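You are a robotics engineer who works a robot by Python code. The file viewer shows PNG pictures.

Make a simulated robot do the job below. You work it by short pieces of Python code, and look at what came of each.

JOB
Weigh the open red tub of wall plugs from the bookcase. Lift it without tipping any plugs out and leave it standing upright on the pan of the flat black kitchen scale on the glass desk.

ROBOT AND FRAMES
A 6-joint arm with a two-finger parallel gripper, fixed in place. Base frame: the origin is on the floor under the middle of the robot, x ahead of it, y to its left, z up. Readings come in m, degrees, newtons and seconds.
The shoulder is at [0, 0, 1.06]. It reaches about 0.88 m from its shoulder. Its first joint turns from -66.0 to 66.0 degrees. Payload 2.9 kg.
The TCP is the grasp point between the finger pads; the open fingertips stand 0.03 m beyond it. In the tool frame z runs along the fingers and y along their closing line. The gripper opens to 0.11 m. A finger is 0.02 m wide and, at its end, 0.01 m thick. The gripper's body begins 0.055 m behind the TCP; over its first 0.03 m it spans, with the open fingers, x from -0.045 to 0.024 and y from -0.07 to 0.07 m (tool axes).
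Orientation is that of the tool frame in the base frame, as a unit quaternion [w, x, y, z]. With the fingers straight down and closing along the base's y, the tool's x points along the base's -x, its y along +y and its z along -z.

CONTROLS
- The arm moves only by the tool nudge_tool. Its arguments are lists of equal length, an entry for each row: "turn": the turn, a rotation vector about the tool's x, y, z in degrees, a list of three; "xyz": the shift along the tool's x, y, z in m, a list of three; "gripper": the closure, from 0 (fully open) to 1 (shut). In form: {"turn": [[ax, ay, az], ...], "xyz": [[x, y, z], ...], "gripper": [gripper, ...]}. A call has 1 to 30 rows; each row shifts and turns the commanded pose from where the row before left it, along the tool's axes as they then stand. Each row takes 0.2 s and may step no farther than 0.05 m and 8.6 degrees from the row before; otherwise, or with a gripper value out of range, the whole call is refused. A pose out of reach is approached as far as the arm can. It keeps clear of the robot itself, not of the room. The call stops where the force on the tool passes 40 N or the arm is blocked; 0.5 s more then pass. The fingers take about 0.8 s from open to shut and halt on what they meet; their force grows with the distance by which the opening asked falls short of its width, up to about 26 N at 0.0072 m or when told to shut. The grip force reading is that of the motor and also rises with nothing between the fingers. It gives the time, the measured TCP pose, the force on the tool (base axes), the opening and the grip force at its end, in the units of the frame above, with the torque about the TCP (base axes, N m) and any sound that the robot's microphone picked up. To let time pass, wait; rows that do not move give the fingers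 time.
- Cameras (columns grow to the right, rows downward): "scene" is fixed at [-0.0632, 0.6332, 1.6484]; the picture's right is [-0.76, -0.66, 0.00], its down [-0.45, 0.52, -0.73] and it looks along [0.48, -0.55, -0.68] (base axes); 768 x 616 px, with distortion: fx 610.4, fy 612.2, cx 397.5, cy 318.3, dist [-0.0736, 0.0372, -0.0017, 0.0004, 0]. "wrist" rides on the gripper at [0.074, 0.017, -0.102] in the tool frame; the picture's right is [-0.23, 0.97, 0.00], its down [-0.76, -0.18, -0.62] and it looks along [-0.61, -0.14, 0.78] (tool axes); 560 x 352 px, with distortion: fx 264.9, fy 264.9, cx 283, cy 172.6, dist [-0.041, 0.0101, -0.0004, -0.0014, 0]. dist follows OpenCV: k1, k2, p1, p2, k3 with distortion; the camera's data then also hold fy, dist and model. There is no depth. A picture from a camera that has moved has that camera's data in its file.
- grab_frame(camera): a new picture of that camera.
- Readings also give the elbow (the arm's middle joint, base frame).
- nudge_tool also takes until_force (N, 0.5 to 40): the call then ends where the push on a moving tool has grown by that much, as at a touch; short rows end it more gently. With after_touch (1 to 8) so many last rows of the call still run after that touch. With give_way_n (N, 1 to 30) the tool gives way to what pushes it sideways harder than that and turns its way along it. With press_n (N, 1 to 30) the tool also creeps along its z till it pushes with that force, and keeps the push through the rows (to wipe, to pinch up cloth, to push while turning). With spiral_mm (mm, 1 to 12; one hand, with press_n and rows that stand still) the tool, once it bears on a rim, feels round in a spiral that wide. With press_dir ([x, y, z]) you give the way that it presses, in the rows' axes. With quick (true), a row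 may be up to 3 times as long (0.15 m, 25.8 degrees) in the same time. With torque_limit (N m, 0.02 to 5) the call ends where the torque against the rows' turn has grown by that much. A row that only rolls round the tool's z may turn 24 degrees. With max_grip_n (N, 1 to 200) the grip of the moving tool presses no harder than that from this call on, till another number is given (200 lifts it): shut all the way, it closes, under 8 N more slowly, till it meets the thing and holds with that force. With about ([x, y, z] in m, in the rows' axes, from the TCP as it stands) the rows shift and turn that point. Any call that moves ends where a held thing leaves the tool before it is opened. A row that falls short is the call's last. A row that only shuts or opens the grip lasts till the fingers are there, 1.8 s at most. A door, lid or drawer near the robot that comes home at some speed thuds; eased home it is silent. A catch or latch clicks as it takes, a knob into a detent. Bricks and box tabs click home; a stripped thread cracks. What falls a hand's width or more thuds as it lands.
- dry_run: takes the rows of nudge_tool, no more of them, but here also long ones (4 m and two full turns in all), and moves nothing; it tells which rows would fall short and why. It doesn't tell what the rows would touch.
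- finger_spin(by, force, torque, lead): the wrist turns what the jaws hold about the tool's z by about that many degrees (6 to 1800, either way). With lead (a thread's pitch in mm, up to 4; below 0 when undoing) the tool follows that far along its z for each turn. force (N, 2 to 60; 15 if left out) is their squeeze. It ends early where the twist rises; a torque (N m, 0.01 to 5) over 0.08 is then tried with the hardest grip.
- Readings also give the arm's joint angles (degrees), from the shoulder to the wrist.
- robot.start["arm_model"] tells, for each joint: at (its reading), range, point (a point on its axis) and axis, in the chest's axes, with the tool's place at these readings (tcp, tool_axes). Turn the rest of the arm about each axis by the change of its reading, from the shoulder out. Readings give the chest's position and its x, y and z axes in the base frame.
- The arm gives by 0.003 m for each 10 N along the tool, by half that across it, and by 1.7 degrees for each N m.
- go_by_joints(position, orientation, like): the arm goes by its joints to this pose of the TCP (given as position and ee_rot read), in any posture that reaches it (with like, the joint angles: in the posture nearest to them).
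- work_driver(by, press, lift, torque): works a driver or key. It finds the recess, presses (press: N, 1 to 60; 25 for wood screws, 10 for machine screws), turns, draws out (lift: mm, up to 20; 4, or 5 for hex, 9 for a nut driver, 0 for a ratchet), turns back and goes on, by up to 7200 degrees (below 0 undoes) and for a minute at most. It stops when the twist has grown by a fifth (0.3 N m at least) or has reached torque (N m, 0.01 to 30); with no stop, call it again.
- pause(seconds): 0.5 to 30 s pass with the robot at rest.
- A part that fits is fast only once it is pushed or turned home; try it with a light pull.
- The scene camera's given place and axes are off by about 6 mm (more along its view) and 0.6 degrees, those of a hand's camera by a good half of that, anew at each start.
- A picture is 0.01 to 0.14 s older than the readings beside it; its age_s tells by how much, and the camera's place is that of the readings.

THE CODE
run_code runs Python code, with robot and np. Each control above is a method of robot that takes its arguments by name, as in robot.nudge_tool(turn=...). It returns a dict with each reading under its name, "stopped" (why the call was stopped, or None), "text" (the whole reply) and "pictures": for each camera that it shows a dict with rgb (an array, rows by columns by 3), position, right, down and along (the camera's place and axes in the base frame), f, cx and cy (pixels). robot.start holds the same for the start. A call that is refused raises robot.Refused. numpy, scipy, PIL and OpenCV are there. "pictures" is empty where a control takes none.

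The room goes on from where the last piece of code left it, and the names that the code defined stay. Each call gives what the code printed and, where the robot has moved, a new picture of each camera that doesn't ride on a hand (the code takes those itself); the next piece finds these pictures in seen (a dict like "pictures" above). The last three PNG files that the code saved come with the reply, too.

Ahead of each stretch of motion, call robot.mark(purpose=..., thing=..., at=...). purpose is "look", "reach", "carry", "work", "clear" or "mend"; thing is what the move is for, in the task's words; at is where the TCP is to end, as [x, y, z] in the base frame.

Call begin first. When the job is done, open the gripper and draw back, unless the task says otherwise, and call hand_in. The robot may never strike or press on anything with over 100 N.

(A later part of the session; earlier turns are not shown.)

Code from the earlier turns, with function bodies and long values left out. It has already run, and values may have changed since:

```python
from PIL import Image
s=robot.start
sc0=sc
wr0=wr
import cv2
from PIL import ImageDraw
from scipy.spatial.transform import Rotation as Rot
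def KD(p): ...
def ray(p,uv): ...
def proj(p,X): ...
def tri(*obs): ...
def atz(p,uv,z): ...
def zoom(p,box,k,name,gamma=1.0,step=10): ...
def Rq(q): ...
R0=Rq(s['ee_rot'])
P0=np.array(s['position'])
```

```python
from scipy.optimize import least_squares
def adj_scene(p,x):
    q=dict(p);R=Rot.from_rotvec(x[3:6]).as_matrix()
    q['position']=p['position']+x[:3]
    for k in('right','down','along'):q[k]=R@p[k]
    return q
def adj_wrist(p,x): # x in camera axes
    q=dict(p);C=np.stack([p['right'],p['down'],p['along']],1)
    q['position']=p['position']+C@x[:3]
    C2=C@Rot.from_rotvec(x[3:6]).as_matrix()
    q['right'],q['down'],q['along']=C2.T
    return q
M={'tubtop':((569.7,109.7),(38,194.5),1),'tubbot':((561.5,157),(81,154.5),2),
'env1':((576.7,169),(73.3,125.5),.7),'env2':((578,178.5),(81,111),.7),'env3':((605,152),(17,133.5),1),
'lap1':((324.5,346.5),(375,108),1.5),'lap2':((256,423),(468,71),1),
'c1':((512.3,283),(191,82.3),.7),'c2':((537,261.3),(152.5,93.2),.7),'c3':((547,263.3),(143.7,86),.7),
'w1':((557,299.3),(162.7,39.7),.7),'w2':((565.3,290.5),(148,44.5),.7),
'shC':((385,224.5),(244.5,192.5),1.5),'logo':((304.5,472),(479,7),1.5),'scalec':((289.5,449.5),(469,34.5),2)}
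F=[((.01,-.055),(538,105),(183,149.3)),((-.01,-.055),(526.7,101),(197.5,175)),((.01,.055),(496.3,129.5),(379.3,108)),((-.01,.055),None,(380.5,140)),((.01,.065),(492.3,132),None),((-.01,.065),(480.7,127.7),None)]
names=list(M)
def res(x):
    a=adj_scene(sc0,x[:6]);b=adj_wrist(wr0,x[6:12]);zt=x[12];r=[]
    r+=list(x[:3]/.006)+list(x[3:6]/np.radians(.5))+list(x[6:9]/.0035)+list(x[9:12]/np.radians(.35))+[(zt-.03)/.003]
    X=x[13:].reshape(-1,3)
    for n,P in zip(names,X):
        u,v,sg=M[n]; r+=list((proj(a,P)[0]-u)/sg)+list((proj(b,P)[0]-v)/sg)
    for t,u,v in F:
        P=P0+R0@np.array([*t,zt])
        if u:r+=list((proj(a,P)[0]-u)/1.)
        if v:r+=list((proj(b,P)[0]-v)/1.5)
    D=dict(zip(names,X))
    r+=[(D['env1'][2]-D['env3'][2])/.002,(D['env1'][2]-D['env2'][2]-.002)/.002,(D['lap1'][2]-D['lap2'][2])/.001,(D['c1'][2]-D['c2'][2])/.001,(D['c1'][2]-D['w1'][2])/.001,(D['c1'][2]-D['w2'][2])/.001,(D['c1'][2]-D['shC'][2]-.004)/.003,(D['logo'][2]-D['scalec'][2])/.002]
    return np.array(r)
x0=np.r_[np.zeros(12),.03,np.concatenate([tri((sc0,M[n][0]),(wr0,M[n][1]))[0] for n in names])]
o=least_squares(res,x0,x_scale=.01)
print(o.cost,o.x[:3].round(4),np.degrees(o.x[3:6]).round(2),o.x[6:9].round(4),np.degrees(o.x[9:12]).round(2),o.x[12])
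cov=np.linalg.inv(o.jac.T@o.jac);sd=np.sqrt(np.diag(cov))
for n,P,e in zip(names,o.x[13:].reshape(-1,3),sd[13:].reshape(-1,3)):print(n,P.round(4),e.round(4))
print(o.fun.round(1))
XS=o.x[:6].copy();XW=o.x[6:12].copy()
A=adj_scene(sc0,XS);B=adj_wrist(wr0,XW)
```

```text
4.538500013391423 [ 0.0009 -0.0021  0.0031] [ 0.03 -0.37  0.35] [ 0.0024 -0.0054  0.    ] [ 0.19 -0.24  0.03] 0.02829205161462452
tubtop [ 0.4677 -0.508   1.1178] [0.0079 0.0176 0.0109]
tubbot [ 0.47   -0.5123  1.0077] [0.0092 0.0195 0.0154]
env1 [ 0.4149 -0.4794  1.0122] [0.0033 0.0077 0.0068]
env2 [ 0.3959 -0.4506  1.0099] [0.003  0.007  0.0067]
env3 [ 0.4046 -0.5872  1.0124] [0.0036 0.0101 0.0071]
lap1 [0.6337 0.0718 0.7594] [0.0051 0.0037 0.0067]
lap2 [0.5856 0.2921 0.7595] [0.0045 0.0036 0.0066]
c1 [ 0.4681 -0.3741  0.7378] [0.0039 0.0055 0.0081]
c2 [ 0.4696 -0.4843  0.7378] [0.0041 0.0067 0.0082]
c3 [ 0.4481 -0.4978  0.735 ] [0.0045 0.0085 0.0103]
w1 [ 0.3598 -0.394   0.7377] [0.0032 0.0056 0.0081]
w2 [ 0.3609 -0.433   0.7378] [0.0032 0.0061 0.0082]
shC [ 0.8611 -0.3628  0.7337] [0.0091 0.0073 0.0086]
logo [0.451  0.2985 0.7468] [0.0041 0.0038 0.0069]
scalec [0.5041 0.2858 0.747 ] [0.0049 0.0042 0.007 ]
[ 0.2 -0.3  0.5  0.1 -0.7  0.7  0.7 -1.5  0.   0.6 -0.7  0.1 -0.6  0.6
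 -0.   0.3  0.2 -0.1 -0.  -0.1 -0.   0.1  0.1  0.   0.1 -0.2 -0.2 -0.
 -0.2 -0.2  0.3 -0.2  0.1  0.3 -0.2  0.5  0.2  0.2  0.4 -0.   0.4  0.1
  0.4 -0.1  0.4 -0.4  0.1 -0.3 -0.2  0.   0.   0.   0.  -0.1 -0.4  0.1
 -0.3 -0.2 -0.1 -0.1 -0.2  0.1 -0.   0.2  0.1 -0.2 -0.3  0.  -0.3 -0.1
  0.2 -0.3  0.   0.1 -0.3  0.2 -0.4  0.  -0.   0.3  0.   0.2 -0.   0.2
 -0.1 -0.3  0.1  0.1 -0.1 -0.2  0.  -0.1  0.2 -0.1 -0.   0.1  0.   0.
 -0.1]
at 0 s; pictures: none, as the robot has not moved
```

```python
np.set_printoptions(precision=4,suppress=True)
zs=1.008
print('shelfA edge');EA=[atz(A,u,zs) for u in [(382.5,127.3),(460,159),(490,171.2),(671,244.5)]]
for e in EA:print(e)
for u in [(90,32),(124,90),(190,197),(224,250.5)]:print(' w',atz(B,u,zs))
def atplane(p,uv,p0,n):
    o,d=ray(p,uv);return o+d*((p0-o)@n)/(d@n)
e=EA[0]-EA[-1];e/=np.linalg.norm(e);n=np.array([-e[1],e[0],0]);print(e,n)
print('shelfB bottom');
for u in [(379,35),(482,65),(544,84),(599.5,101.3),(693,130)]:print(atplane(A,u,EA[0],n))
for u in [(0,161),(98,251)]:print(' w',atplane(B,u,EA[0],n))
print('shelfB top');
for u in [(379,27.5),(547,74.5),(599.5,90)]:print(atplane(A,u,EA[0],n))
for u in [(0,189),(84,260)]:print(' w',atplane(B,u,EA[0],n))
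print('tub bottom',[atz(A,u,zs) for u in [(480,142),(495,163.7),(562,157)]])
for zt in (1.11,1.118,1.125):
    print('tub top',zt,[atz(A,u,zt) for u in [(500.5,115.5),(569.7,109.7),(550,89.5),(500.5,94)]],[atz(B,u,zt) for u in [(38,194.5),(122,217),(101,248)]])
print('scale',[atz(A,u,.747) for u in [(289,445),(356,501),(256,597),(190,530)]])
print('display',[atz(A,u,.747) for u in [(227,534),(251,557.5),(239,569),(215,545),(255.5,573)]])
print('agrafes',[atz(A,u,zs) for u in [(417,112),(455.5,125),(470,116)]])
```

```text
shelfA edge
[ 0.8618 -0.3614  1.008 ]
[ 0.6308 -0.3575  1.008 ]
[ 0.5515 -0.3568  1.008 ]
[ 0.155 -0.358  1.008]
 w [ 0.3003 -0.3613  1.008 ]
 w [ 0.3828 -0.3632  1.008 ]
 w [ 0.6128 -0.3633  1.008 ]
 w [ 0.7996 -0.3624  1.008 ]
[ 1.     -0.0047  0.    ] [0.0047 1.     0.    ]
shelfB bottom
[ 0.8661 -0.3614  1.2177]
[ 0.5961 -0.3601  1.2186]
[ 0.4584 -0.3594  1.2182]
[ 0.3475 -0.3589  1.2179]
[ 0.1822 -0.3581  1.2189]
 w [ 0.364  -0.359   1.2185]
 w [ 0.4955 -0.3596  1.2187]
shelfB top
[ 0.8656 -0.3614  1.2333]
[ 0.4553 -0.3594  1.2364]
[ 0.3518 -0.3589  1.2366]
 w [ 0.381  -0.3591  1.236 ]
 w [ 0.4867 -0.3596  1.2364]
tub bottom [array([ 0.6444, -0.4509,  1.008 ]), array([ 0.5618, -0.3904,  1.008 ]), array([ 0.4686, -0.5126,  1.008 ])]
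tub top 1.11 [array([ 0.5691, -0.4031,  1.11  ]), array([ 0.4763, -0.5237,  1.11  ]), array([ 0.5622, -0.5887,  1.11  ]), array([ 0.6307, -0.4943,  1.11  ])] [array([ 0.4721, -0.5198,  1.11  ]), array([ 0.5457, -0.4212,  1.11  ]), array([ 0.6118, -0.5115,  1.11  ])]
tub top 1.118 [array([ 0.5598, -0.3879,  1.118 ]), array([ 0.4683, -0.5067,  1.118 ]), array([ 0.5529, -0.5707,  1.118 ]), array([ 0.6204, -0.4777,  1.118 ])] [array([ 0.4672, -0.5079,  1.118 ]), array([ 0.5387, -0.412 ,  1.118 ]), array([ 0.6029, -0.4998,  1.118 ])]
tub top 1.125 [array([ 0.5516, -0.3745,  1.125 ]), array([ 0.4614, -0.4917,  1.125 ]), array([ 0.5449, -0.5549,  1.125 ]), array([ 0.6115, -0.4631,  1.125 ])] [array([ 0.4628, -0.4974,  1.125 ]), array([ 0.5325, -0.4039,  1.125 ]), array([ 0.5951, -0.4895,  1.125 ])]
scale [array([0.5125, 0.2791, 0.747 ]), array([0.344 , 0.2804, 0.747 ]), array([0.3437, 0.4943, 0.747 ]), array([0.5075, 0.4964, 0.747 ])]
display [array([0.4572, 0.4604, 0.747 ]), array([0.3975, 0.4598, 0.747 ]), array([0.3967, 0.484 , 0.747 ]), array([0.4563, 0.4849, 0.747 ]), array([0.3729, 0.4711, 0.747 ])]
agrafes [array([ 0.8543, -0.4792,  1.008 ]), array([ 0.7389, -0.4837,  1.008 ]), array([ 0.7423, -0.5464,  1.008 ])]
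at 0 s; pictures: none, as the robot has not moved
```

```python
print('leg top',tri((A,(128,298)),(B,(546,191))))
for z in (0.98,1.0,1.02):
    print(z,[atz(A,u,z) for u in [(101,227),(279,357),(296,372),(140,490)]],[atz(B,u,z) for u in [(549,92),(506,205)]])
print('mast',[atz(A,(450,590),z) for z in (.9,.95,1.0)], 'beam',atz(A,(635,482),.95))
def draw(p,box,k,name,segs,gamma=.8):
    im=zoom(p,box,k,name,gamma);d=ImageDraw.Draw(im)
    for a,b,c in segs:
        pts=np.linspace(a,b,8)
        if ((pts-p['position'])@p['along']).min()<.02: continue
        uv=(proj(p,pts)-box[:2]+.5)*k
        d.line([tuple(x) for x in uv],fill=c)
    im.save(name)
def boxsegs(lo,hi,P,R,c):
    import itertools
    V=[np.array(v) for v in itertools.product(*zip(lo,hi))]
    return [(P+R@V[i],P+R@V[j],c) for i in range(8) for j in range(i) if bin(i^j).count('1')==1]
draw(A,(460,0,620,140),8,'a.png',boxsegs((-.045,-.07,-.085),(.024,.07,-.055),P0,R0,'yellow')+boxsegs((-.024,-.055,-.11),(.024,.055,-.075),P0,R0,'lime'))
zoom(sc0,(0,200,330,616),3,'b.png',1.0,20)
am=s['arm_model'];CH=np.array(s['chest position']);idx=[0,1,3,4,5,6]
AX=np.array(am['axis'])[idx];AX/=np.linalg.norm(AX,axis=1)[:,None];PT=np.array(am['point'])[idx]+CH;Q0=np.array(am['at'])[idx];RG=np.array(am['range'])[idx]
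def fk(q,full=False):
    R=np.eye(3);t=np.zeros(3);pts=[];Rs=[]
    for a,p,d in zip(AX,PT,np.radians(q-Q0)):
        pts.append(R@p+t)
        Ri=Rot.from_rotvec(a*d).as_matrix();t=t+R@(p-Ri@p);R=R@Ri;Rs.append(R)
    out=(R@(np.array(am['tcp'])+CH)+t,R@np.array(am['tool_axes']).T)
    return out+(np.array(pts),Rs) if full else out
def ik(P,R,q):
    def f(x):
        p,r=fk(x);return np.r_[(p-P)*1000,np.degrees(Rot.from_matrix(r.T@R).as_rotvec())*3,(x-q)*.003]
    o=least_squares(f,np.clip(q,RG[:,0]+.01,RG[:,1]-.01),bounds=(RG[:,0],RG[:,1]));return o.x,np.linalg.norm(o.fun[:6])
def ori(psi,th,roll=0):
    a,t=np.radians([psi,th]);z=np.array([np.cos(a)*np.cos(t),np.sin(a)*np.cos(t),-np.sin(t)]);y=np.array([-np.sin(a),np.cos(a),0])
    return np.stack([np.cross(y,z),y,z],1)@Rot.from_euler('z',roll,degrees=True).as_matrix()
for P,psi,th in [((.602,-.42,1.11),-35,25),((.602,-.42,1.11),-37,25),((.59,-.41,1.11),-37,30),((.59,-.41,1.11),-37,35),((.52,-.36,1.15),-34.7,25),((.46,-.3,1.2),-33,45),((.352,.363,.85),90,25),((.352,.363,.85),90,30),((.38,.15,.9),45,25)]:
    q,e=ik(np.array(P),ori(psi,th),np.array([0,40,70,0,10,0.]));print(P,psi,th,q.round(1),round(e,2))
```

```text
leg top (array([0.7758, 0.3609, 0.9982]), [0.0003, 0.0003])
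0.98 [array([1.0355, 0.2754, 0.98  ]), array([0.4979, 0.2724, 0.98  ]), array([0.4553, 0.2758, 0.98  ]), array([0.454 , 0.5418, 0.98  ])] [array([0.55  , 0.3002, 0.98  ]), array([0.8236, 0.3051, 0.98  ])]
1.0 [array([1.0028, 0.286 , 1.    ]), array([0.4812, 0.2831, 1.    ]), array([0.4399, 0.2864, 1.    ]), array([0.4386, 0.5445, 1.    ])] [array([0.5377, 0.2814, 1.    ]), array([0.7981, 0.286 , 1.    ])]
1.02 [array([0.9701, 0.2966, 1.02  ]), array([0.4645, 0.2938, 1.02  ]), array([0.4245, 0.297 , 1.02  ]), array([0.4233, 0.5471, 1.02  ])] [array([0.5254, 0.2626, 1.02  ]), array([0.7727, 0.267 , 1.02  ])]
mast [array([0.1015, 0.3525, 0.9   ]), array([0.0906, 0.3711, 0.95  ]), array([0.0797, 0.3896, 1.    ])] beam [-0.0075  0.0979  0.95  ]
(0.602, -0.42, 1.11) -35 25 [34.8 40.8 77.7  0.1 -3.5  0.1] 0.0
(0.602, -0.42, 1.11) -37 25 [33.9 40.9 77.6  2.8 -3.5  1.5] 0.0
(0.59, -0.41, 1.11) -37 30 [33.8 38.7 78.6  2.8  2.7  1.5] 0.0
(0.59, -0.41, 1.11) -37 35 [33.8 39.3 74.6  2.6 11.1  1.3] 0.0
(0.52, -0.36, 1.15) -34.7 25 [ 34.7  23.5 100.3   0.   -8.8   0. ] 0.0
(0.46, -0.3, 1.2) -33 45 [33.1 11.3 97.3 -0.1 26.4 -0.1] 0.0
(0.352, 0.363, 0.85) 90 25 [-19.6  61.2 113.3 -62.2 -15.2 -76.4] 0.0
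(0.352, 0.363, 0.85) 90 30 [-21.1  58.  113.9 -56.3 -13.8 -72. ] 0.0
(0.38, 0.15, 0.9) 45 25 [  8.5  55.7 146.8 -75.8 -41.3 -98.8] 0.0
at 0 s; pictures: a.png, b.png
```

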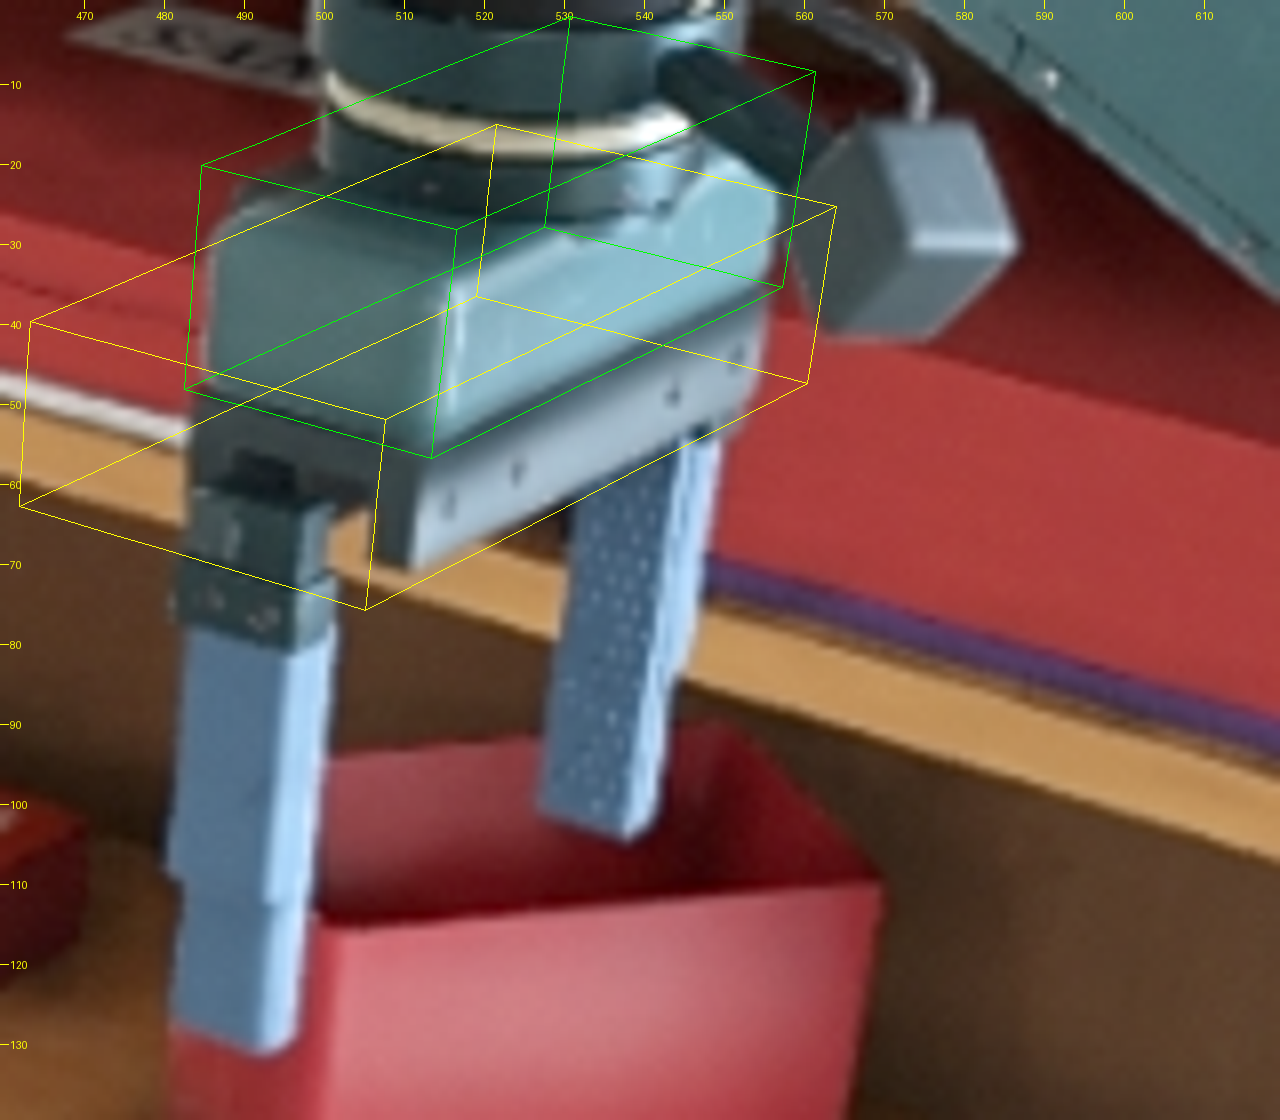

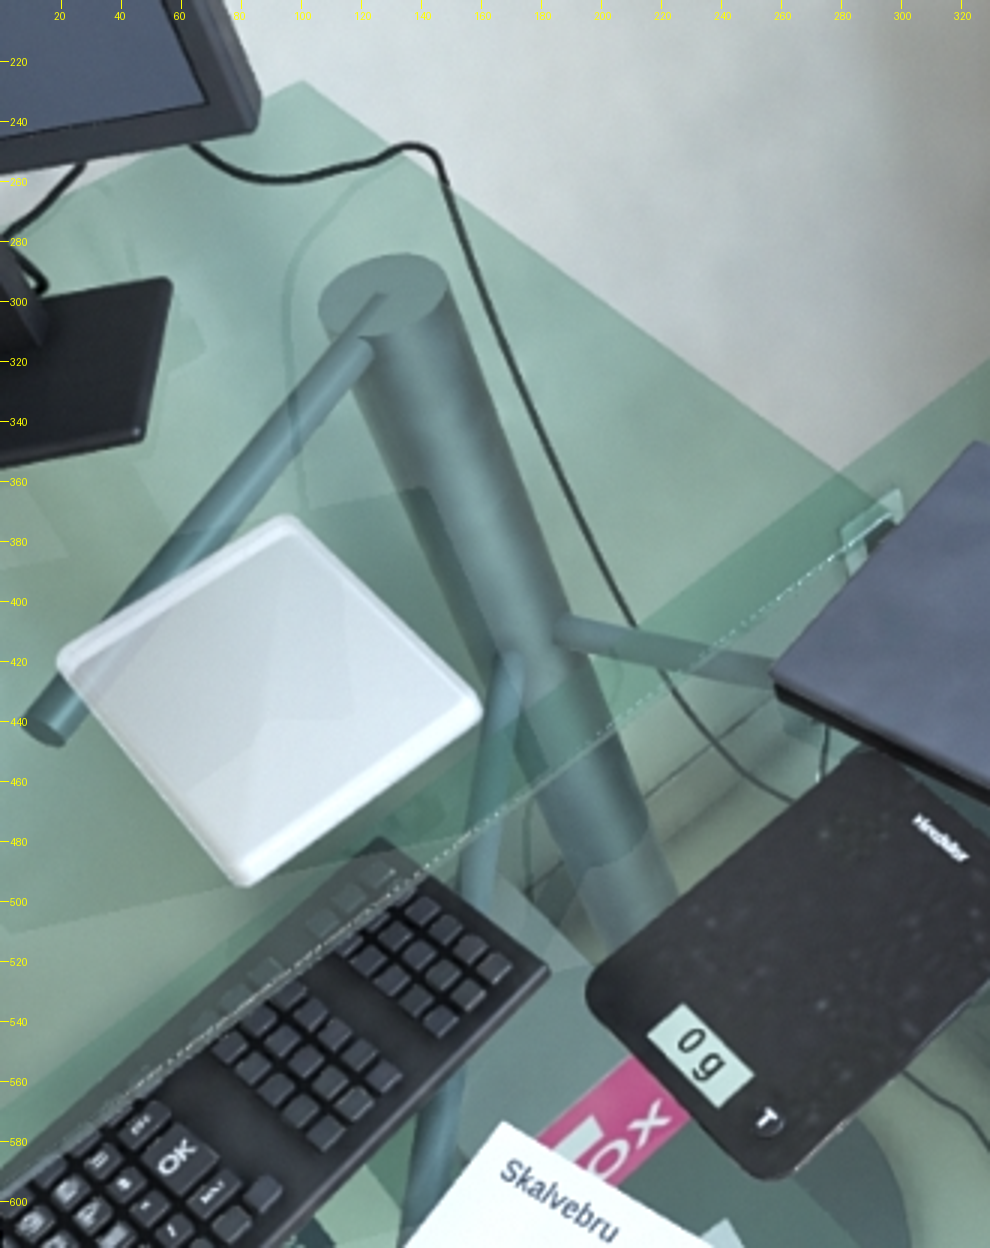

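```python
import itertools
def rows(P,R,poses,g):
    T=[];X=[]
    for p,r in poses:
        X.append((R.T@(p-P)).tolist());T.append(np.degrees(Rot.from_matrix(R.T@r).as_rotvec()).tolist());P,R=p,r
    g=[float(v) for v in (g if np.ndim(g) else [g]*len(T))]
    return dict(turn=T,xyz=X,gripper=g)
def ease(n):
    t=np.arange(1,n+1)/n;return t*t*(3-2*t)
def grid(lo,hi,st=.006):
    return np.array(list(itertools.product(*[np.linspace(a,b,max(2,int((b-a)/st)+1)) for a,b in zip(lo,hi)])))
def cyl(r,z0,z1):
    return np.array([(r*np.cos(a),r*np.sin(a),z) for a in np.linspace(0,2*np.pi,24) for z in np.linspace(z0,z1,12)])
BODY=np.vstack([grid((-.045,-.056,-.105),(.024,.056,-.055),.01),cyl(.034,-.135,-.105),cyl(.045,-.24,-.135),grid((.054,-.003,-.125),(.097,.04,-.085),.01)])
def boxd(X,lo,hi):
    d=np.maximum(np.array(lo)-X,X-np.array(hi));return (np.linalg.norm(np.maximum(d,0),axis=1)+np.minimum(d.max(1),0)).min()
q1,e=ik(np.array([.445,-.275,1.165]),ori(-32.5,42),np.array([30,10,100,0,20,0.]));print(q1,e)
poses=[fk(Q0+(q1-Q0)*u) for u in ease(12)]
for p,r in poses:print(p,round(boxd(p+BODY@r.T,(.13,-.7,1.218),(.88,-.355,2)),3))
rw=rows(P0,R0,poses,.66*ease(12))
print(np.linalg.norm(rw['turn'],axis=1).max(),np.linalg.norm(rw['xyz'],axis=1).max())
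print(robot.dry_run(**rw)['text'])
def wcam(P,R):
    q=dict(B);q['position']=P+R@R0.T@(B['position']-P0)
    for k in('right','down','along'):q[k]=R@R0.T@B[k]
    return q
TUB=np.array([(x,y,z) for z in(1.118,1.008) for x,y in[(.5598,-.3879),(.4683,-.5067),(.5529,-.5707),(.6444,-.4519)]])
print(proj(wcam(*poses[-1]),TUB),proj(A,poses[-1][0]))
```

```text
[ 31.212    8.3467 109.3069   0.9879  14.3511   0.6148] 5.56220309736404e-05
[ 0.3759 -0.1154  1.2938] 0.183
[ 0.3853 -0.124   1.2834] 0.174
[ 0.3984 -0.1374  1.2683] 0.16
[ 0.4129 -0.1547  1.2505] 0.143
[ 0.4265 -0.1746  1.232 ] 0.124
[ 0.4376 -0.1959  1.2144] 0.104
[ 0.445  -0.217   1.1988] 0.085
[ 0.4487 -0.2362  1.1861] 0.069
[ 0.4491 -0.2524  1.1766] 0.056
[ 0.4477 -0.2646  1.17  ] 0.046
[ 0.4458 -0.2723  1.1663] 0.041
[ 0.445 -0.275  1.165] 0.039
7.153113960678325 0.030466627279826575
every row is in reach
[[266.9784 144.1839]
 [138.3732 168.0909]
 [180.847  173.432 ]
 [276.6846 156.0282]
 [251.0326  50.1546]
 [127.0506  76.5473]
 [171.2367 104.6361]
 [264.6091  85.9121]] [[521.2763 129.3977]]
at 0 s; pictures: scene
```

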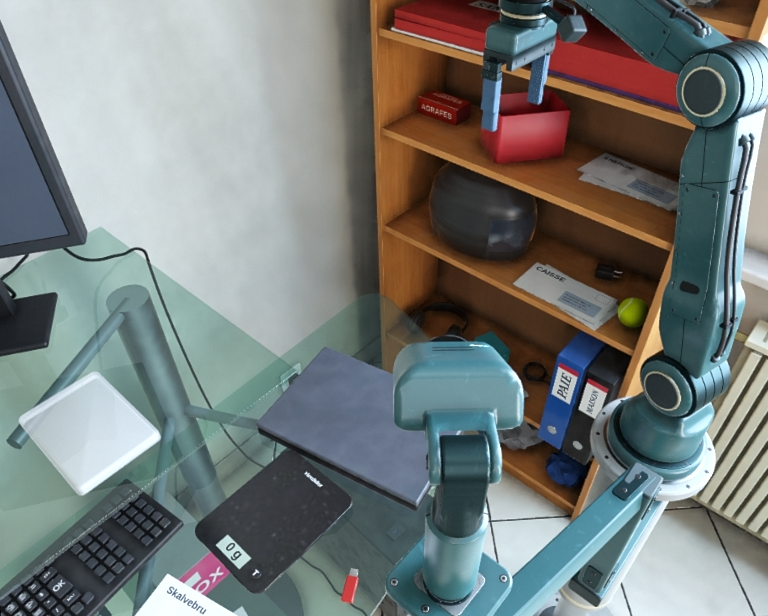

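```python
robot.mark(purpose="reach",thing="open red tub of wall plugs",at=[0.597,-0.416,1.11])
r=robot.nudge_tool(**rw);print(r['text'])
def snap():
    return robot.grab_frame(camera="scene")['pictures']['scene'],robot.grab_frame(camera="wrist")['pictures']['wrist']
def pose(r): return np.array(r['position']),Rq(r['ee_rot'])
r1=r;P1,R1=pose(r);print(P1-poses[-1][0],np.degrees(Rot.from_matrix(R1.T@poses[-1][1]).as_rotvec()))
sc1,wr1=snap()
zoom(wr1,(0,0,560,352),2,'a.png',.8,20)
zoom(wr1,(100,30,330,210),6,'b.png',.7)
zoom(sc1,(460,0,680,190),6,'c.png',.7)
```

```text
time_s: 3.0
position: [0.4452, -0.2741, 1.1657]
ee_rot: [0.391, 0.254, 0.877, -0.113]
contact_force: [1.0, -0.6, 0.1]
wrist_torque: [-0.01, 0.03, -0.01]
width: 0.0388
grip_force: 0.1
joint angles: [31.3, 8.5, 0.0, 109.1, 0.8, 14.4, 0.5]
elbow: [0.0677, -0.0432, 1.4186]
joints allow a turn about the tool's z of: [170.0, -170.0]
chest position: [0.0009, -0.0007, 1.0598]
chest axes: [[1.0, 0.0, 0.0], [0.0, 1.0, 0.0], [0.0, 0.0, 1.0]]
[0.0002 0.0009 0.0007] [0.1697 0.0512 0.1198]
at 3 s; pictures: scene, a.png, b.png, c.png
```

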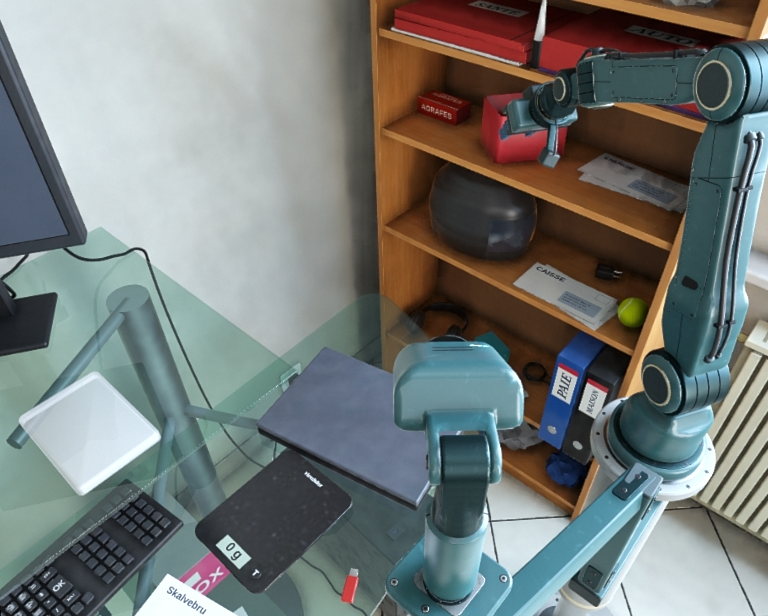

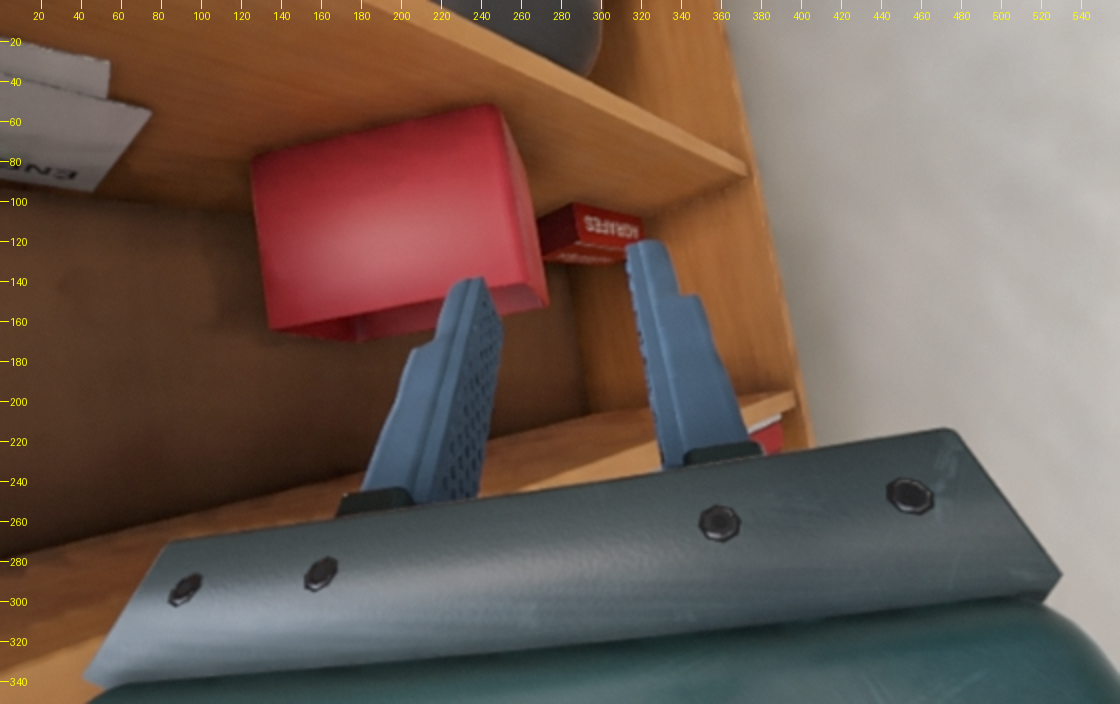

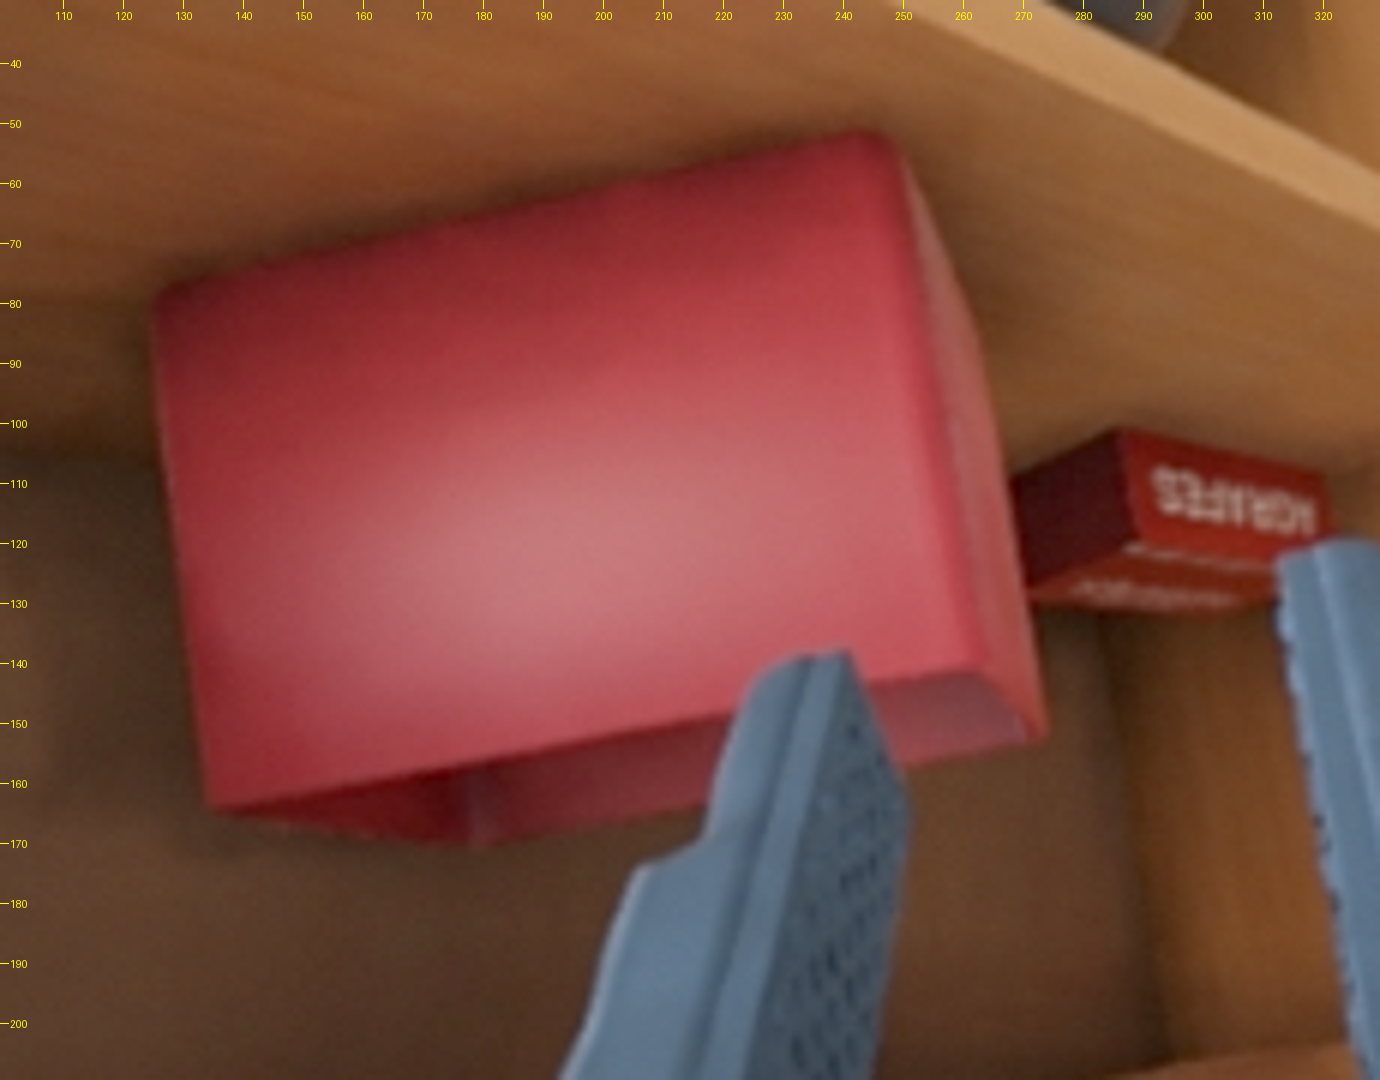

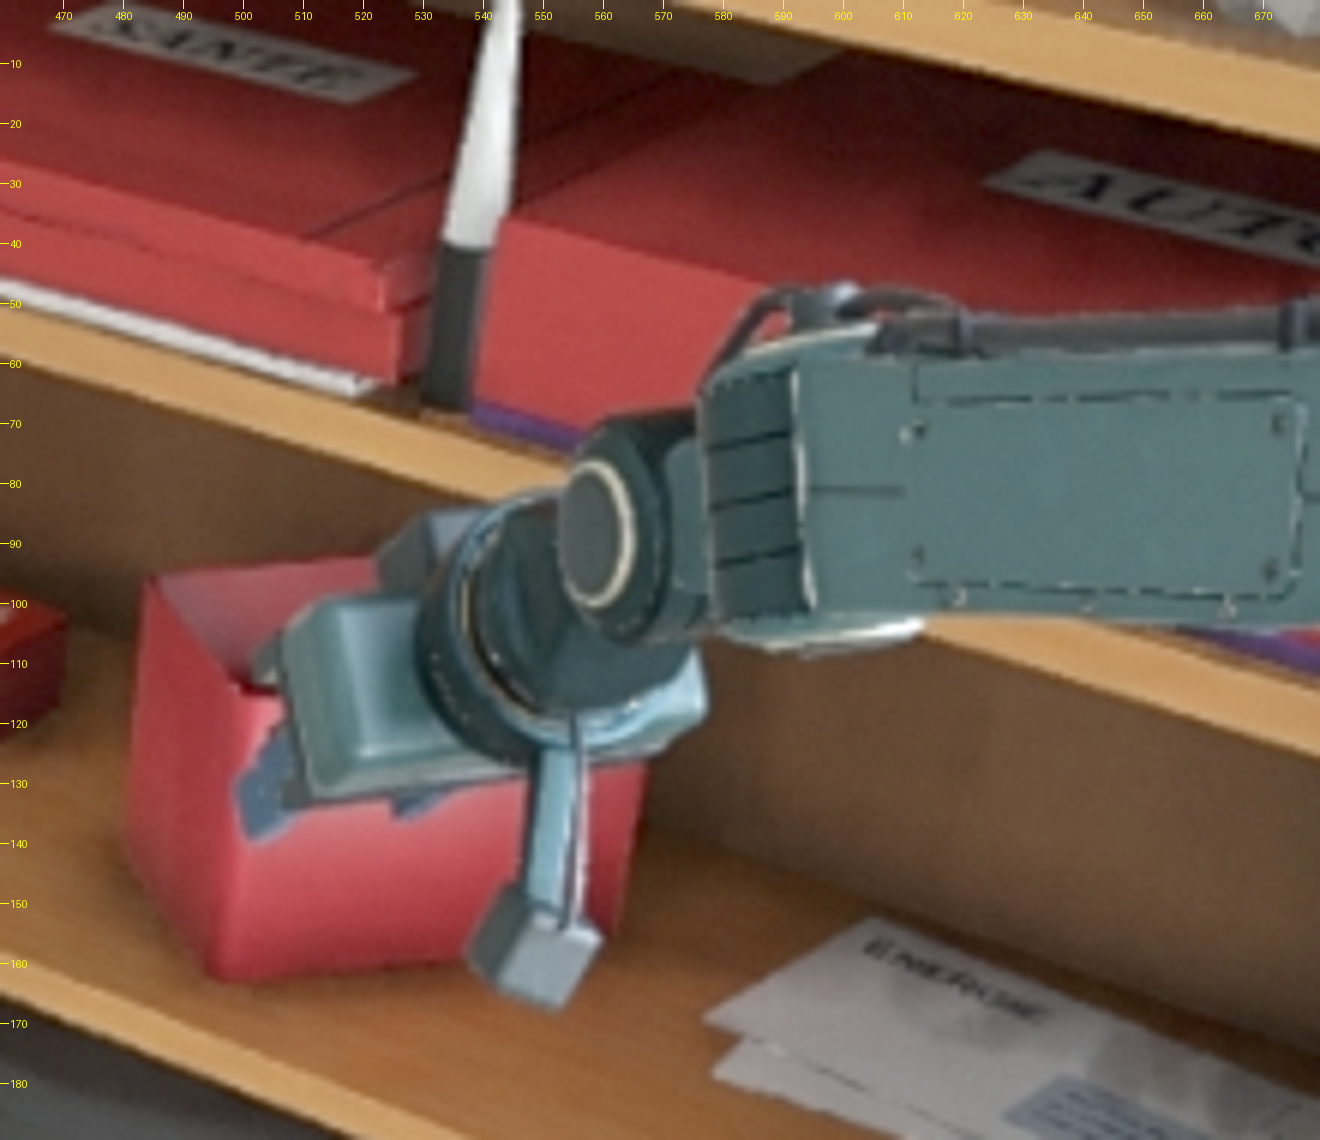

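```python
zoom(wr1,(0,0,130,120),8,'a.png',.7)
zoom(wr1,(260,50,420,250),6,'b.png',.7)
draw(adj_scene(sc1,XS),(480,40,630,180),8,'c.png',boxsegs((-.045,-.02,-.10),(-.024,.02,-.07),P1,R1,'yellow')+boxsegs((-.024,-.055,-.105),(.024,.055,-.075),P1,R1,'lime'),.6)
```

```text
at 3 s; pictures: a.png, b.png, c.png
```

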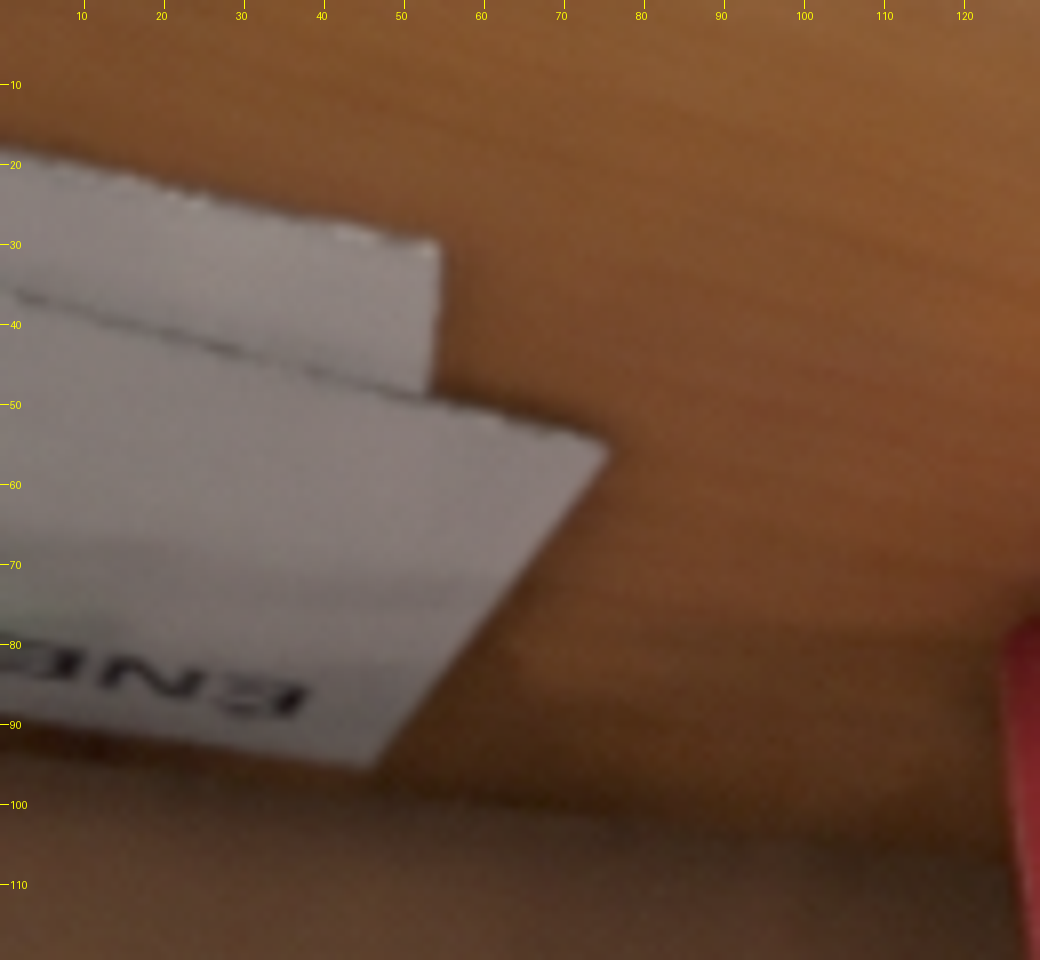

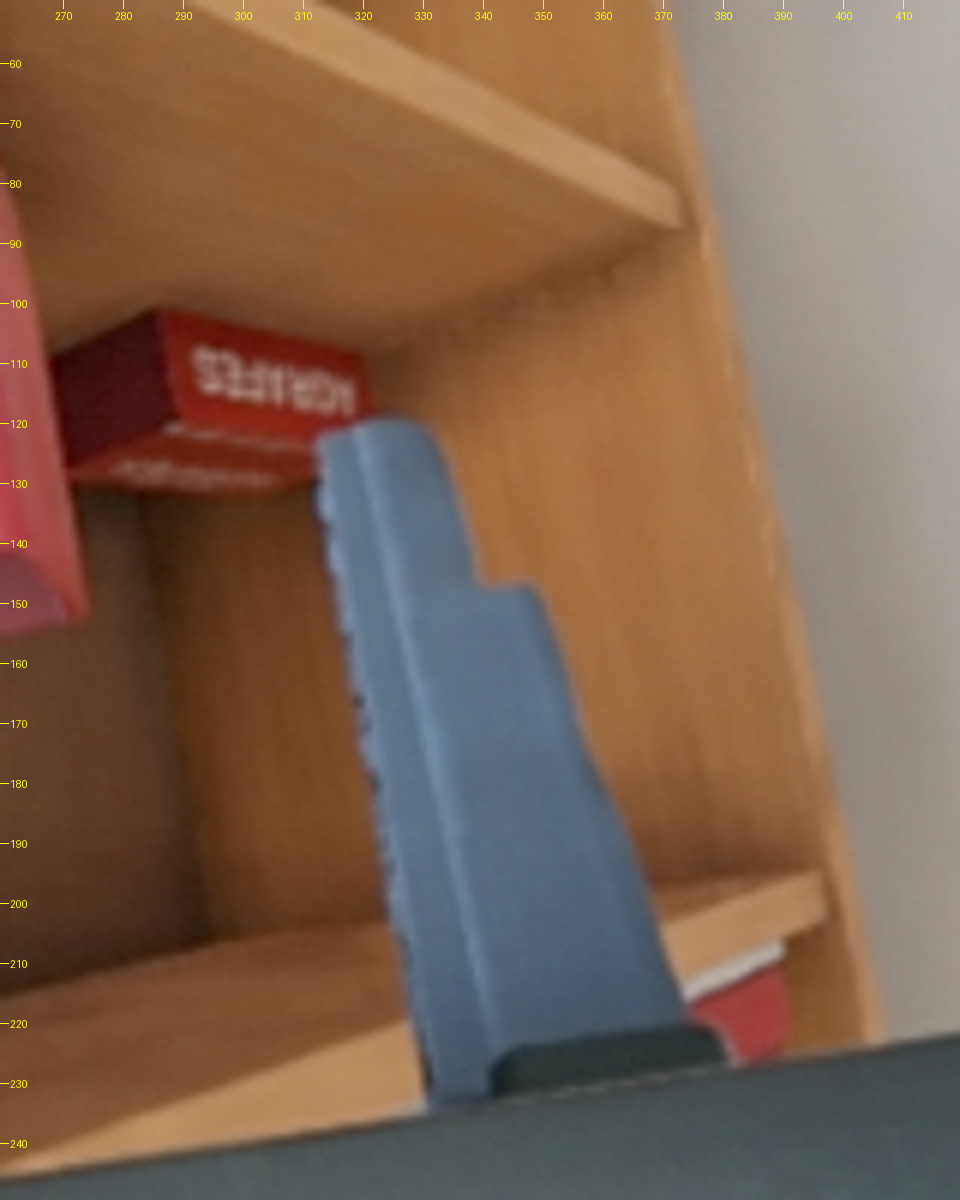

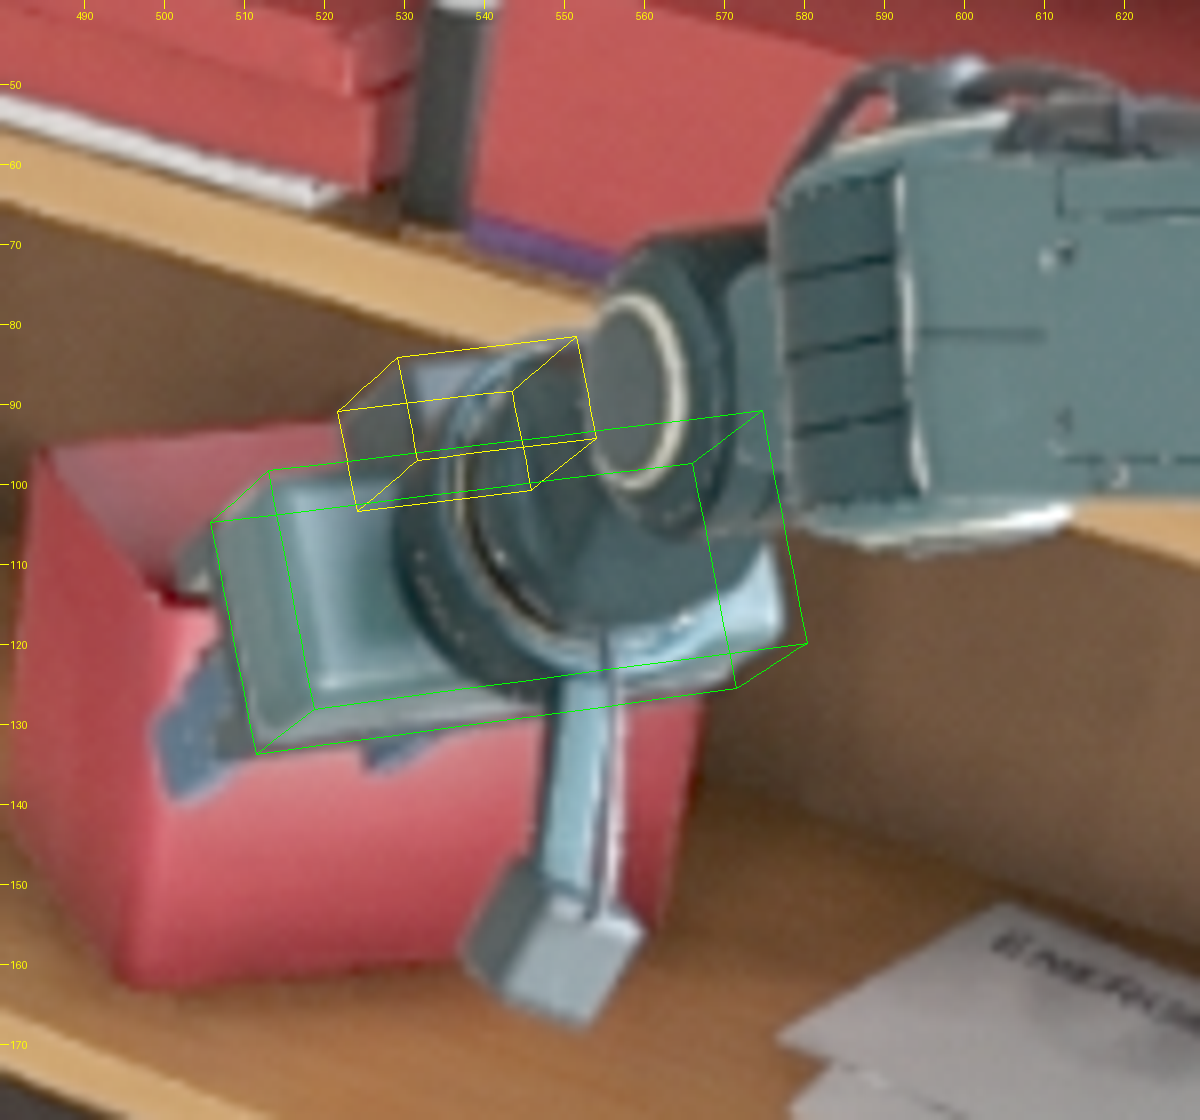

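```python
CAM={'s':sc0,'w0':wr0,'w1':wr1}
OB={n:[('s',u,sg),('w0',v,sg)] for n,(u,v,sg) in M.items() if not n.startswith('tub')}
OB['env1'].append(('w1',(76,55.5),.7));OB['env2'].append(('w1',(54.7,29.8),.7));OB['env3'].append(('w1',(46,95.7),1))
OB['ag1']=[('s',(455.5,125),1),('w1',(286,100.5),1)];OB['ag2']=[('s',(457,109.5),1),('w1',(287.5,121),1)]
OB['shA']=[('s',(382.5,127.3),1.5),('w1',(373.3,87.5),1)];OB['shB']=[('s',(379,35),1.5),('w1',(396,194.3),1)]
OB['leg']=[('s',(128,298),1.5),('w0',(546,191),2)]
# edge observations: (cam, (cornerA,cornerB), pixel, sigma); corners 0 front,1 right-near,2 back,3 left-far ; +4 bottom
ED=[('s',(0,1),(506,115.3),.7),('s',(0,1),(565,110.2),.7),('s',(1,2),(560,98.5),1),('s',(2,3),(500.5,94),.7),('s',(2,3),(526,91.5),.7),('s',(4,5),(503,163),1),('s',(4,5),(555,157.7),1),('s',(4,7),(487,152.5),1),('s',(0,3),(492,106),1.5),
('w0',(0,1),(50,197.5),1),('w0',(0,1),(120,216.7),1),('w0',(2,3),(100,248),1),('w0',(4,5),(95,157.5),1),('w0',(4,5),(150,174),1),
('w1',(0,1),(140,163),.7),('w1',(0,1),(215,148.5),.7),('w1',(0,1),(250,142),.7),('w1',(2,3),(190,169),.7),('w1',(2,3),(260,155.3),.7),('w1',(1,2),(160,168.7),1),('w1',(4,5),(140,74),1),('w1',(4,5),(230,53),1),('w1',(4,7),(256,68),.7),('w1',(3,7),(265.5,100),1),('w1',(3,7),(273,146),1),('w1',(1,5),(126,95),1),('w1',(1,5),(132.7,155),1),('s',(3,7),(481.7,115),1.5),('s',(1,5),(565,138),1.5)]
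SH=[('s',0,u) for u in [(382.5,127.3),(460,159),(490,171.2),(671,244.5)]]+[('w0',0,u) for u in [(90,32),(124,90),(190,197),(224,250.5)]]+[('w1',0,u) for u in [(247,29.5),(291,49.5),(373,87.5)]]+[('s',1,u) for u in [(379,35),(482,65),(544,84),(599.5,101.3),(679.5,125.7)]]+[('w0',1,u) for u in [(0,161),(98,251)]]+[('w1',1,u) for u in [(396,194.3),(326,219.3),(262,242.5)]]
def dline(c,a,b,u):
    o,d=ray(c,u);n=np.cross(a-o,b-o);return c['f']*(d@n)/np.linalg.norm(n)
def tubc(t):
    x,y,yaw,L,W,H,z=t;u=np.array([np.cos(yaw),np.sin(yaw),0]);v=np.array([u[1],-u[0],0]);c=np.array([x,y,z+H])
    T=np.array([c,c+L*v,c+L*v+W*u,c+W*u]);return np.vstack([T,T-[0,0,H]])
def solve():
    global XS,XW,TB,SHF,PTS
    names=list(OB);wk=[k for k in CAM if k!='s']
    def res(x):
        C={k:(adj_scene(p,x[:6]) if k=='s' else adj_wrist(p,x[6:12]+x[23+6*wk.index(k):29+6*wk.index(k)])) for k,p in CAM.items()};zt=x[12]
        r=list(x[:3]/.006)+list(x[3:6]/np.radians(.5))+list(x[6:9]/.0035)+list(x[9:12]/np.radians(.35))+[(zt-.03)/.002]
        r+=list((x[23:23+6*len(wk)].reshape(-1,6)/np.array([.0004]*3+[.002]*3)).ravel())
        D=dict(zip(names,x[23+6*len(wk):].reshape(-1,3)))
        for n in names:
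            for k,u,sg in OB[n]:r+=list((proj(C[k],D[n])[0]-u)/sg)
        for t,u,v in F:
            P=P0+R0@np.array([*t,zt])
            if u:r+=list((proj(C['s'],P)[0]-u)/1.)
            if v:r+=list((proj(adj_wrist(wr0,x[6:12]),P)[0]-v)/1.5)
        r+=[(D['env1'][2]-D['env3'][2])/.002,(D['env1'][2]-D['env2'][2]-.002)/.002,(D['lap1'][2]-D['lap2'][2])/.001,(D['c1'][2]-D['c2'][2])/.001,(D['c1'][2]-D['w1'][2])/.001,(D['c1'][2]-D['w2'][2])/.001,(D['logo'][2]-D['scalec'][2])/.002]
        T=tubc(x[13:20])
        r+=[dline(C[k],T[i],T[j],u)/sg for k,(i,j),u,sg in ED]
        yf,sl,zb=x[20:23]
        r+=[dline(C[k],np.array([.5,yf,z]),np.array([1.5,yf+sl,z]),u)/.8 for k,i,u in SH for z in [(x[19],zb)[i]]]
        return np.array(r)
    C={k:(adj_scene(p,XS) if k=='s' else adj_wrist(p,XW)) for k,p in CAM.items()}
    x0=np.r_[XS,XW,.029,.56,-.388,np.radians(-37),.15,.105,.11,1.008,-.36,0,1.218,np.zeros(6*len(wk)),np.concatenate([tri(*[(C[k],u) for k,u,_ in OB[n]])[0] for n in names])]
    o=least_squares(res,x0,x_scale=.01);sd=np.sqrt(np.diag(np.linalg.inv(o.jac.T@o.jac)))
    XS,XW,TB,SHF=o.x[:6],o.x[6:12],o.x[13:20],o.x[20:23];PTS=dict(zip(names,o.x[23+6*len(wk):].reshape(-1,3)))
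    print(o.cost,np.abs(o.fun).max(),XS,XW,o.x[12]);print('tub',TB,np.degrees(TB[2]),sd[13:20]);print('shelf',SHF,sd[20:23]);print({k:PTS[k] for k in('logo','scalec','lap2','leg','ag1','shA')})
solve()
T=tubc(TB);E12=[(0,1),(1,2),(2,3),(3,0),(4,5),(5,6),(6,7),(7,4),(0,4),(1,5),(2,6),(3,7)]
print(T)
draw(adj_wrist(wr1,XW),(100,30,330,210),6,'a.png',[(T[i],T[j],'yellow') for i,j in E12])
draw(adj_scene(sc0,XS),(460,70,600,180),9,'b.png',[(T[i],T[j],'yellow') for i,j in E12])
```

```text
10.60272574850094 1.7103714435105186 [ 0.0034 -0.0014  0.004   0.0019 -0.0041  0.0036] [ 0.0028 -0.006   0.0007  0.0035 -0.0064  0.0014] 0.02940658623287014
tub [ 0.5639 -0.3961 -0.6388  0.1566  0.1075  0.1094  1.0005] -36.60248663241244 [0.0023 0.0019 0.0156 0.0017 0.0027 0.001  0.0019]
shelf [-0.3682 -0.001   1.2126] [0.0015 0.0055 0.0013]
{'logo': array([0.4519, 0.2981, 0.7433]), 'scalec': array([0.5051, 0.2853, 0.7435]), 'lap2': array([0.5869, 0.2915, 0.7559]), 'leg': array([0.7774, 0.3599, 0.9958]), 'ag1': array([ 0.7419, -0.4907,  1.001 ]), 'shA': array([ 0.8648, -0.3667,  1.0003])}
[[ 0.5639 -0.3961  1.1099]
 [ 0.4705 -0.5218  1.1099]
 [ 0.5569 -0.5859  1.1099]
 [ 0.6502 -0.4602  1.1099]
 [ 0.5639 -0.3961  1.0005]
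 [ 0.4705 -0.5218  1.0005]
 [ 0.5569 -0.5859  1.0005]
 [ 0.6502 -0.4602  1.0005]]
at 3 s; pictures: a.png, b.png
```

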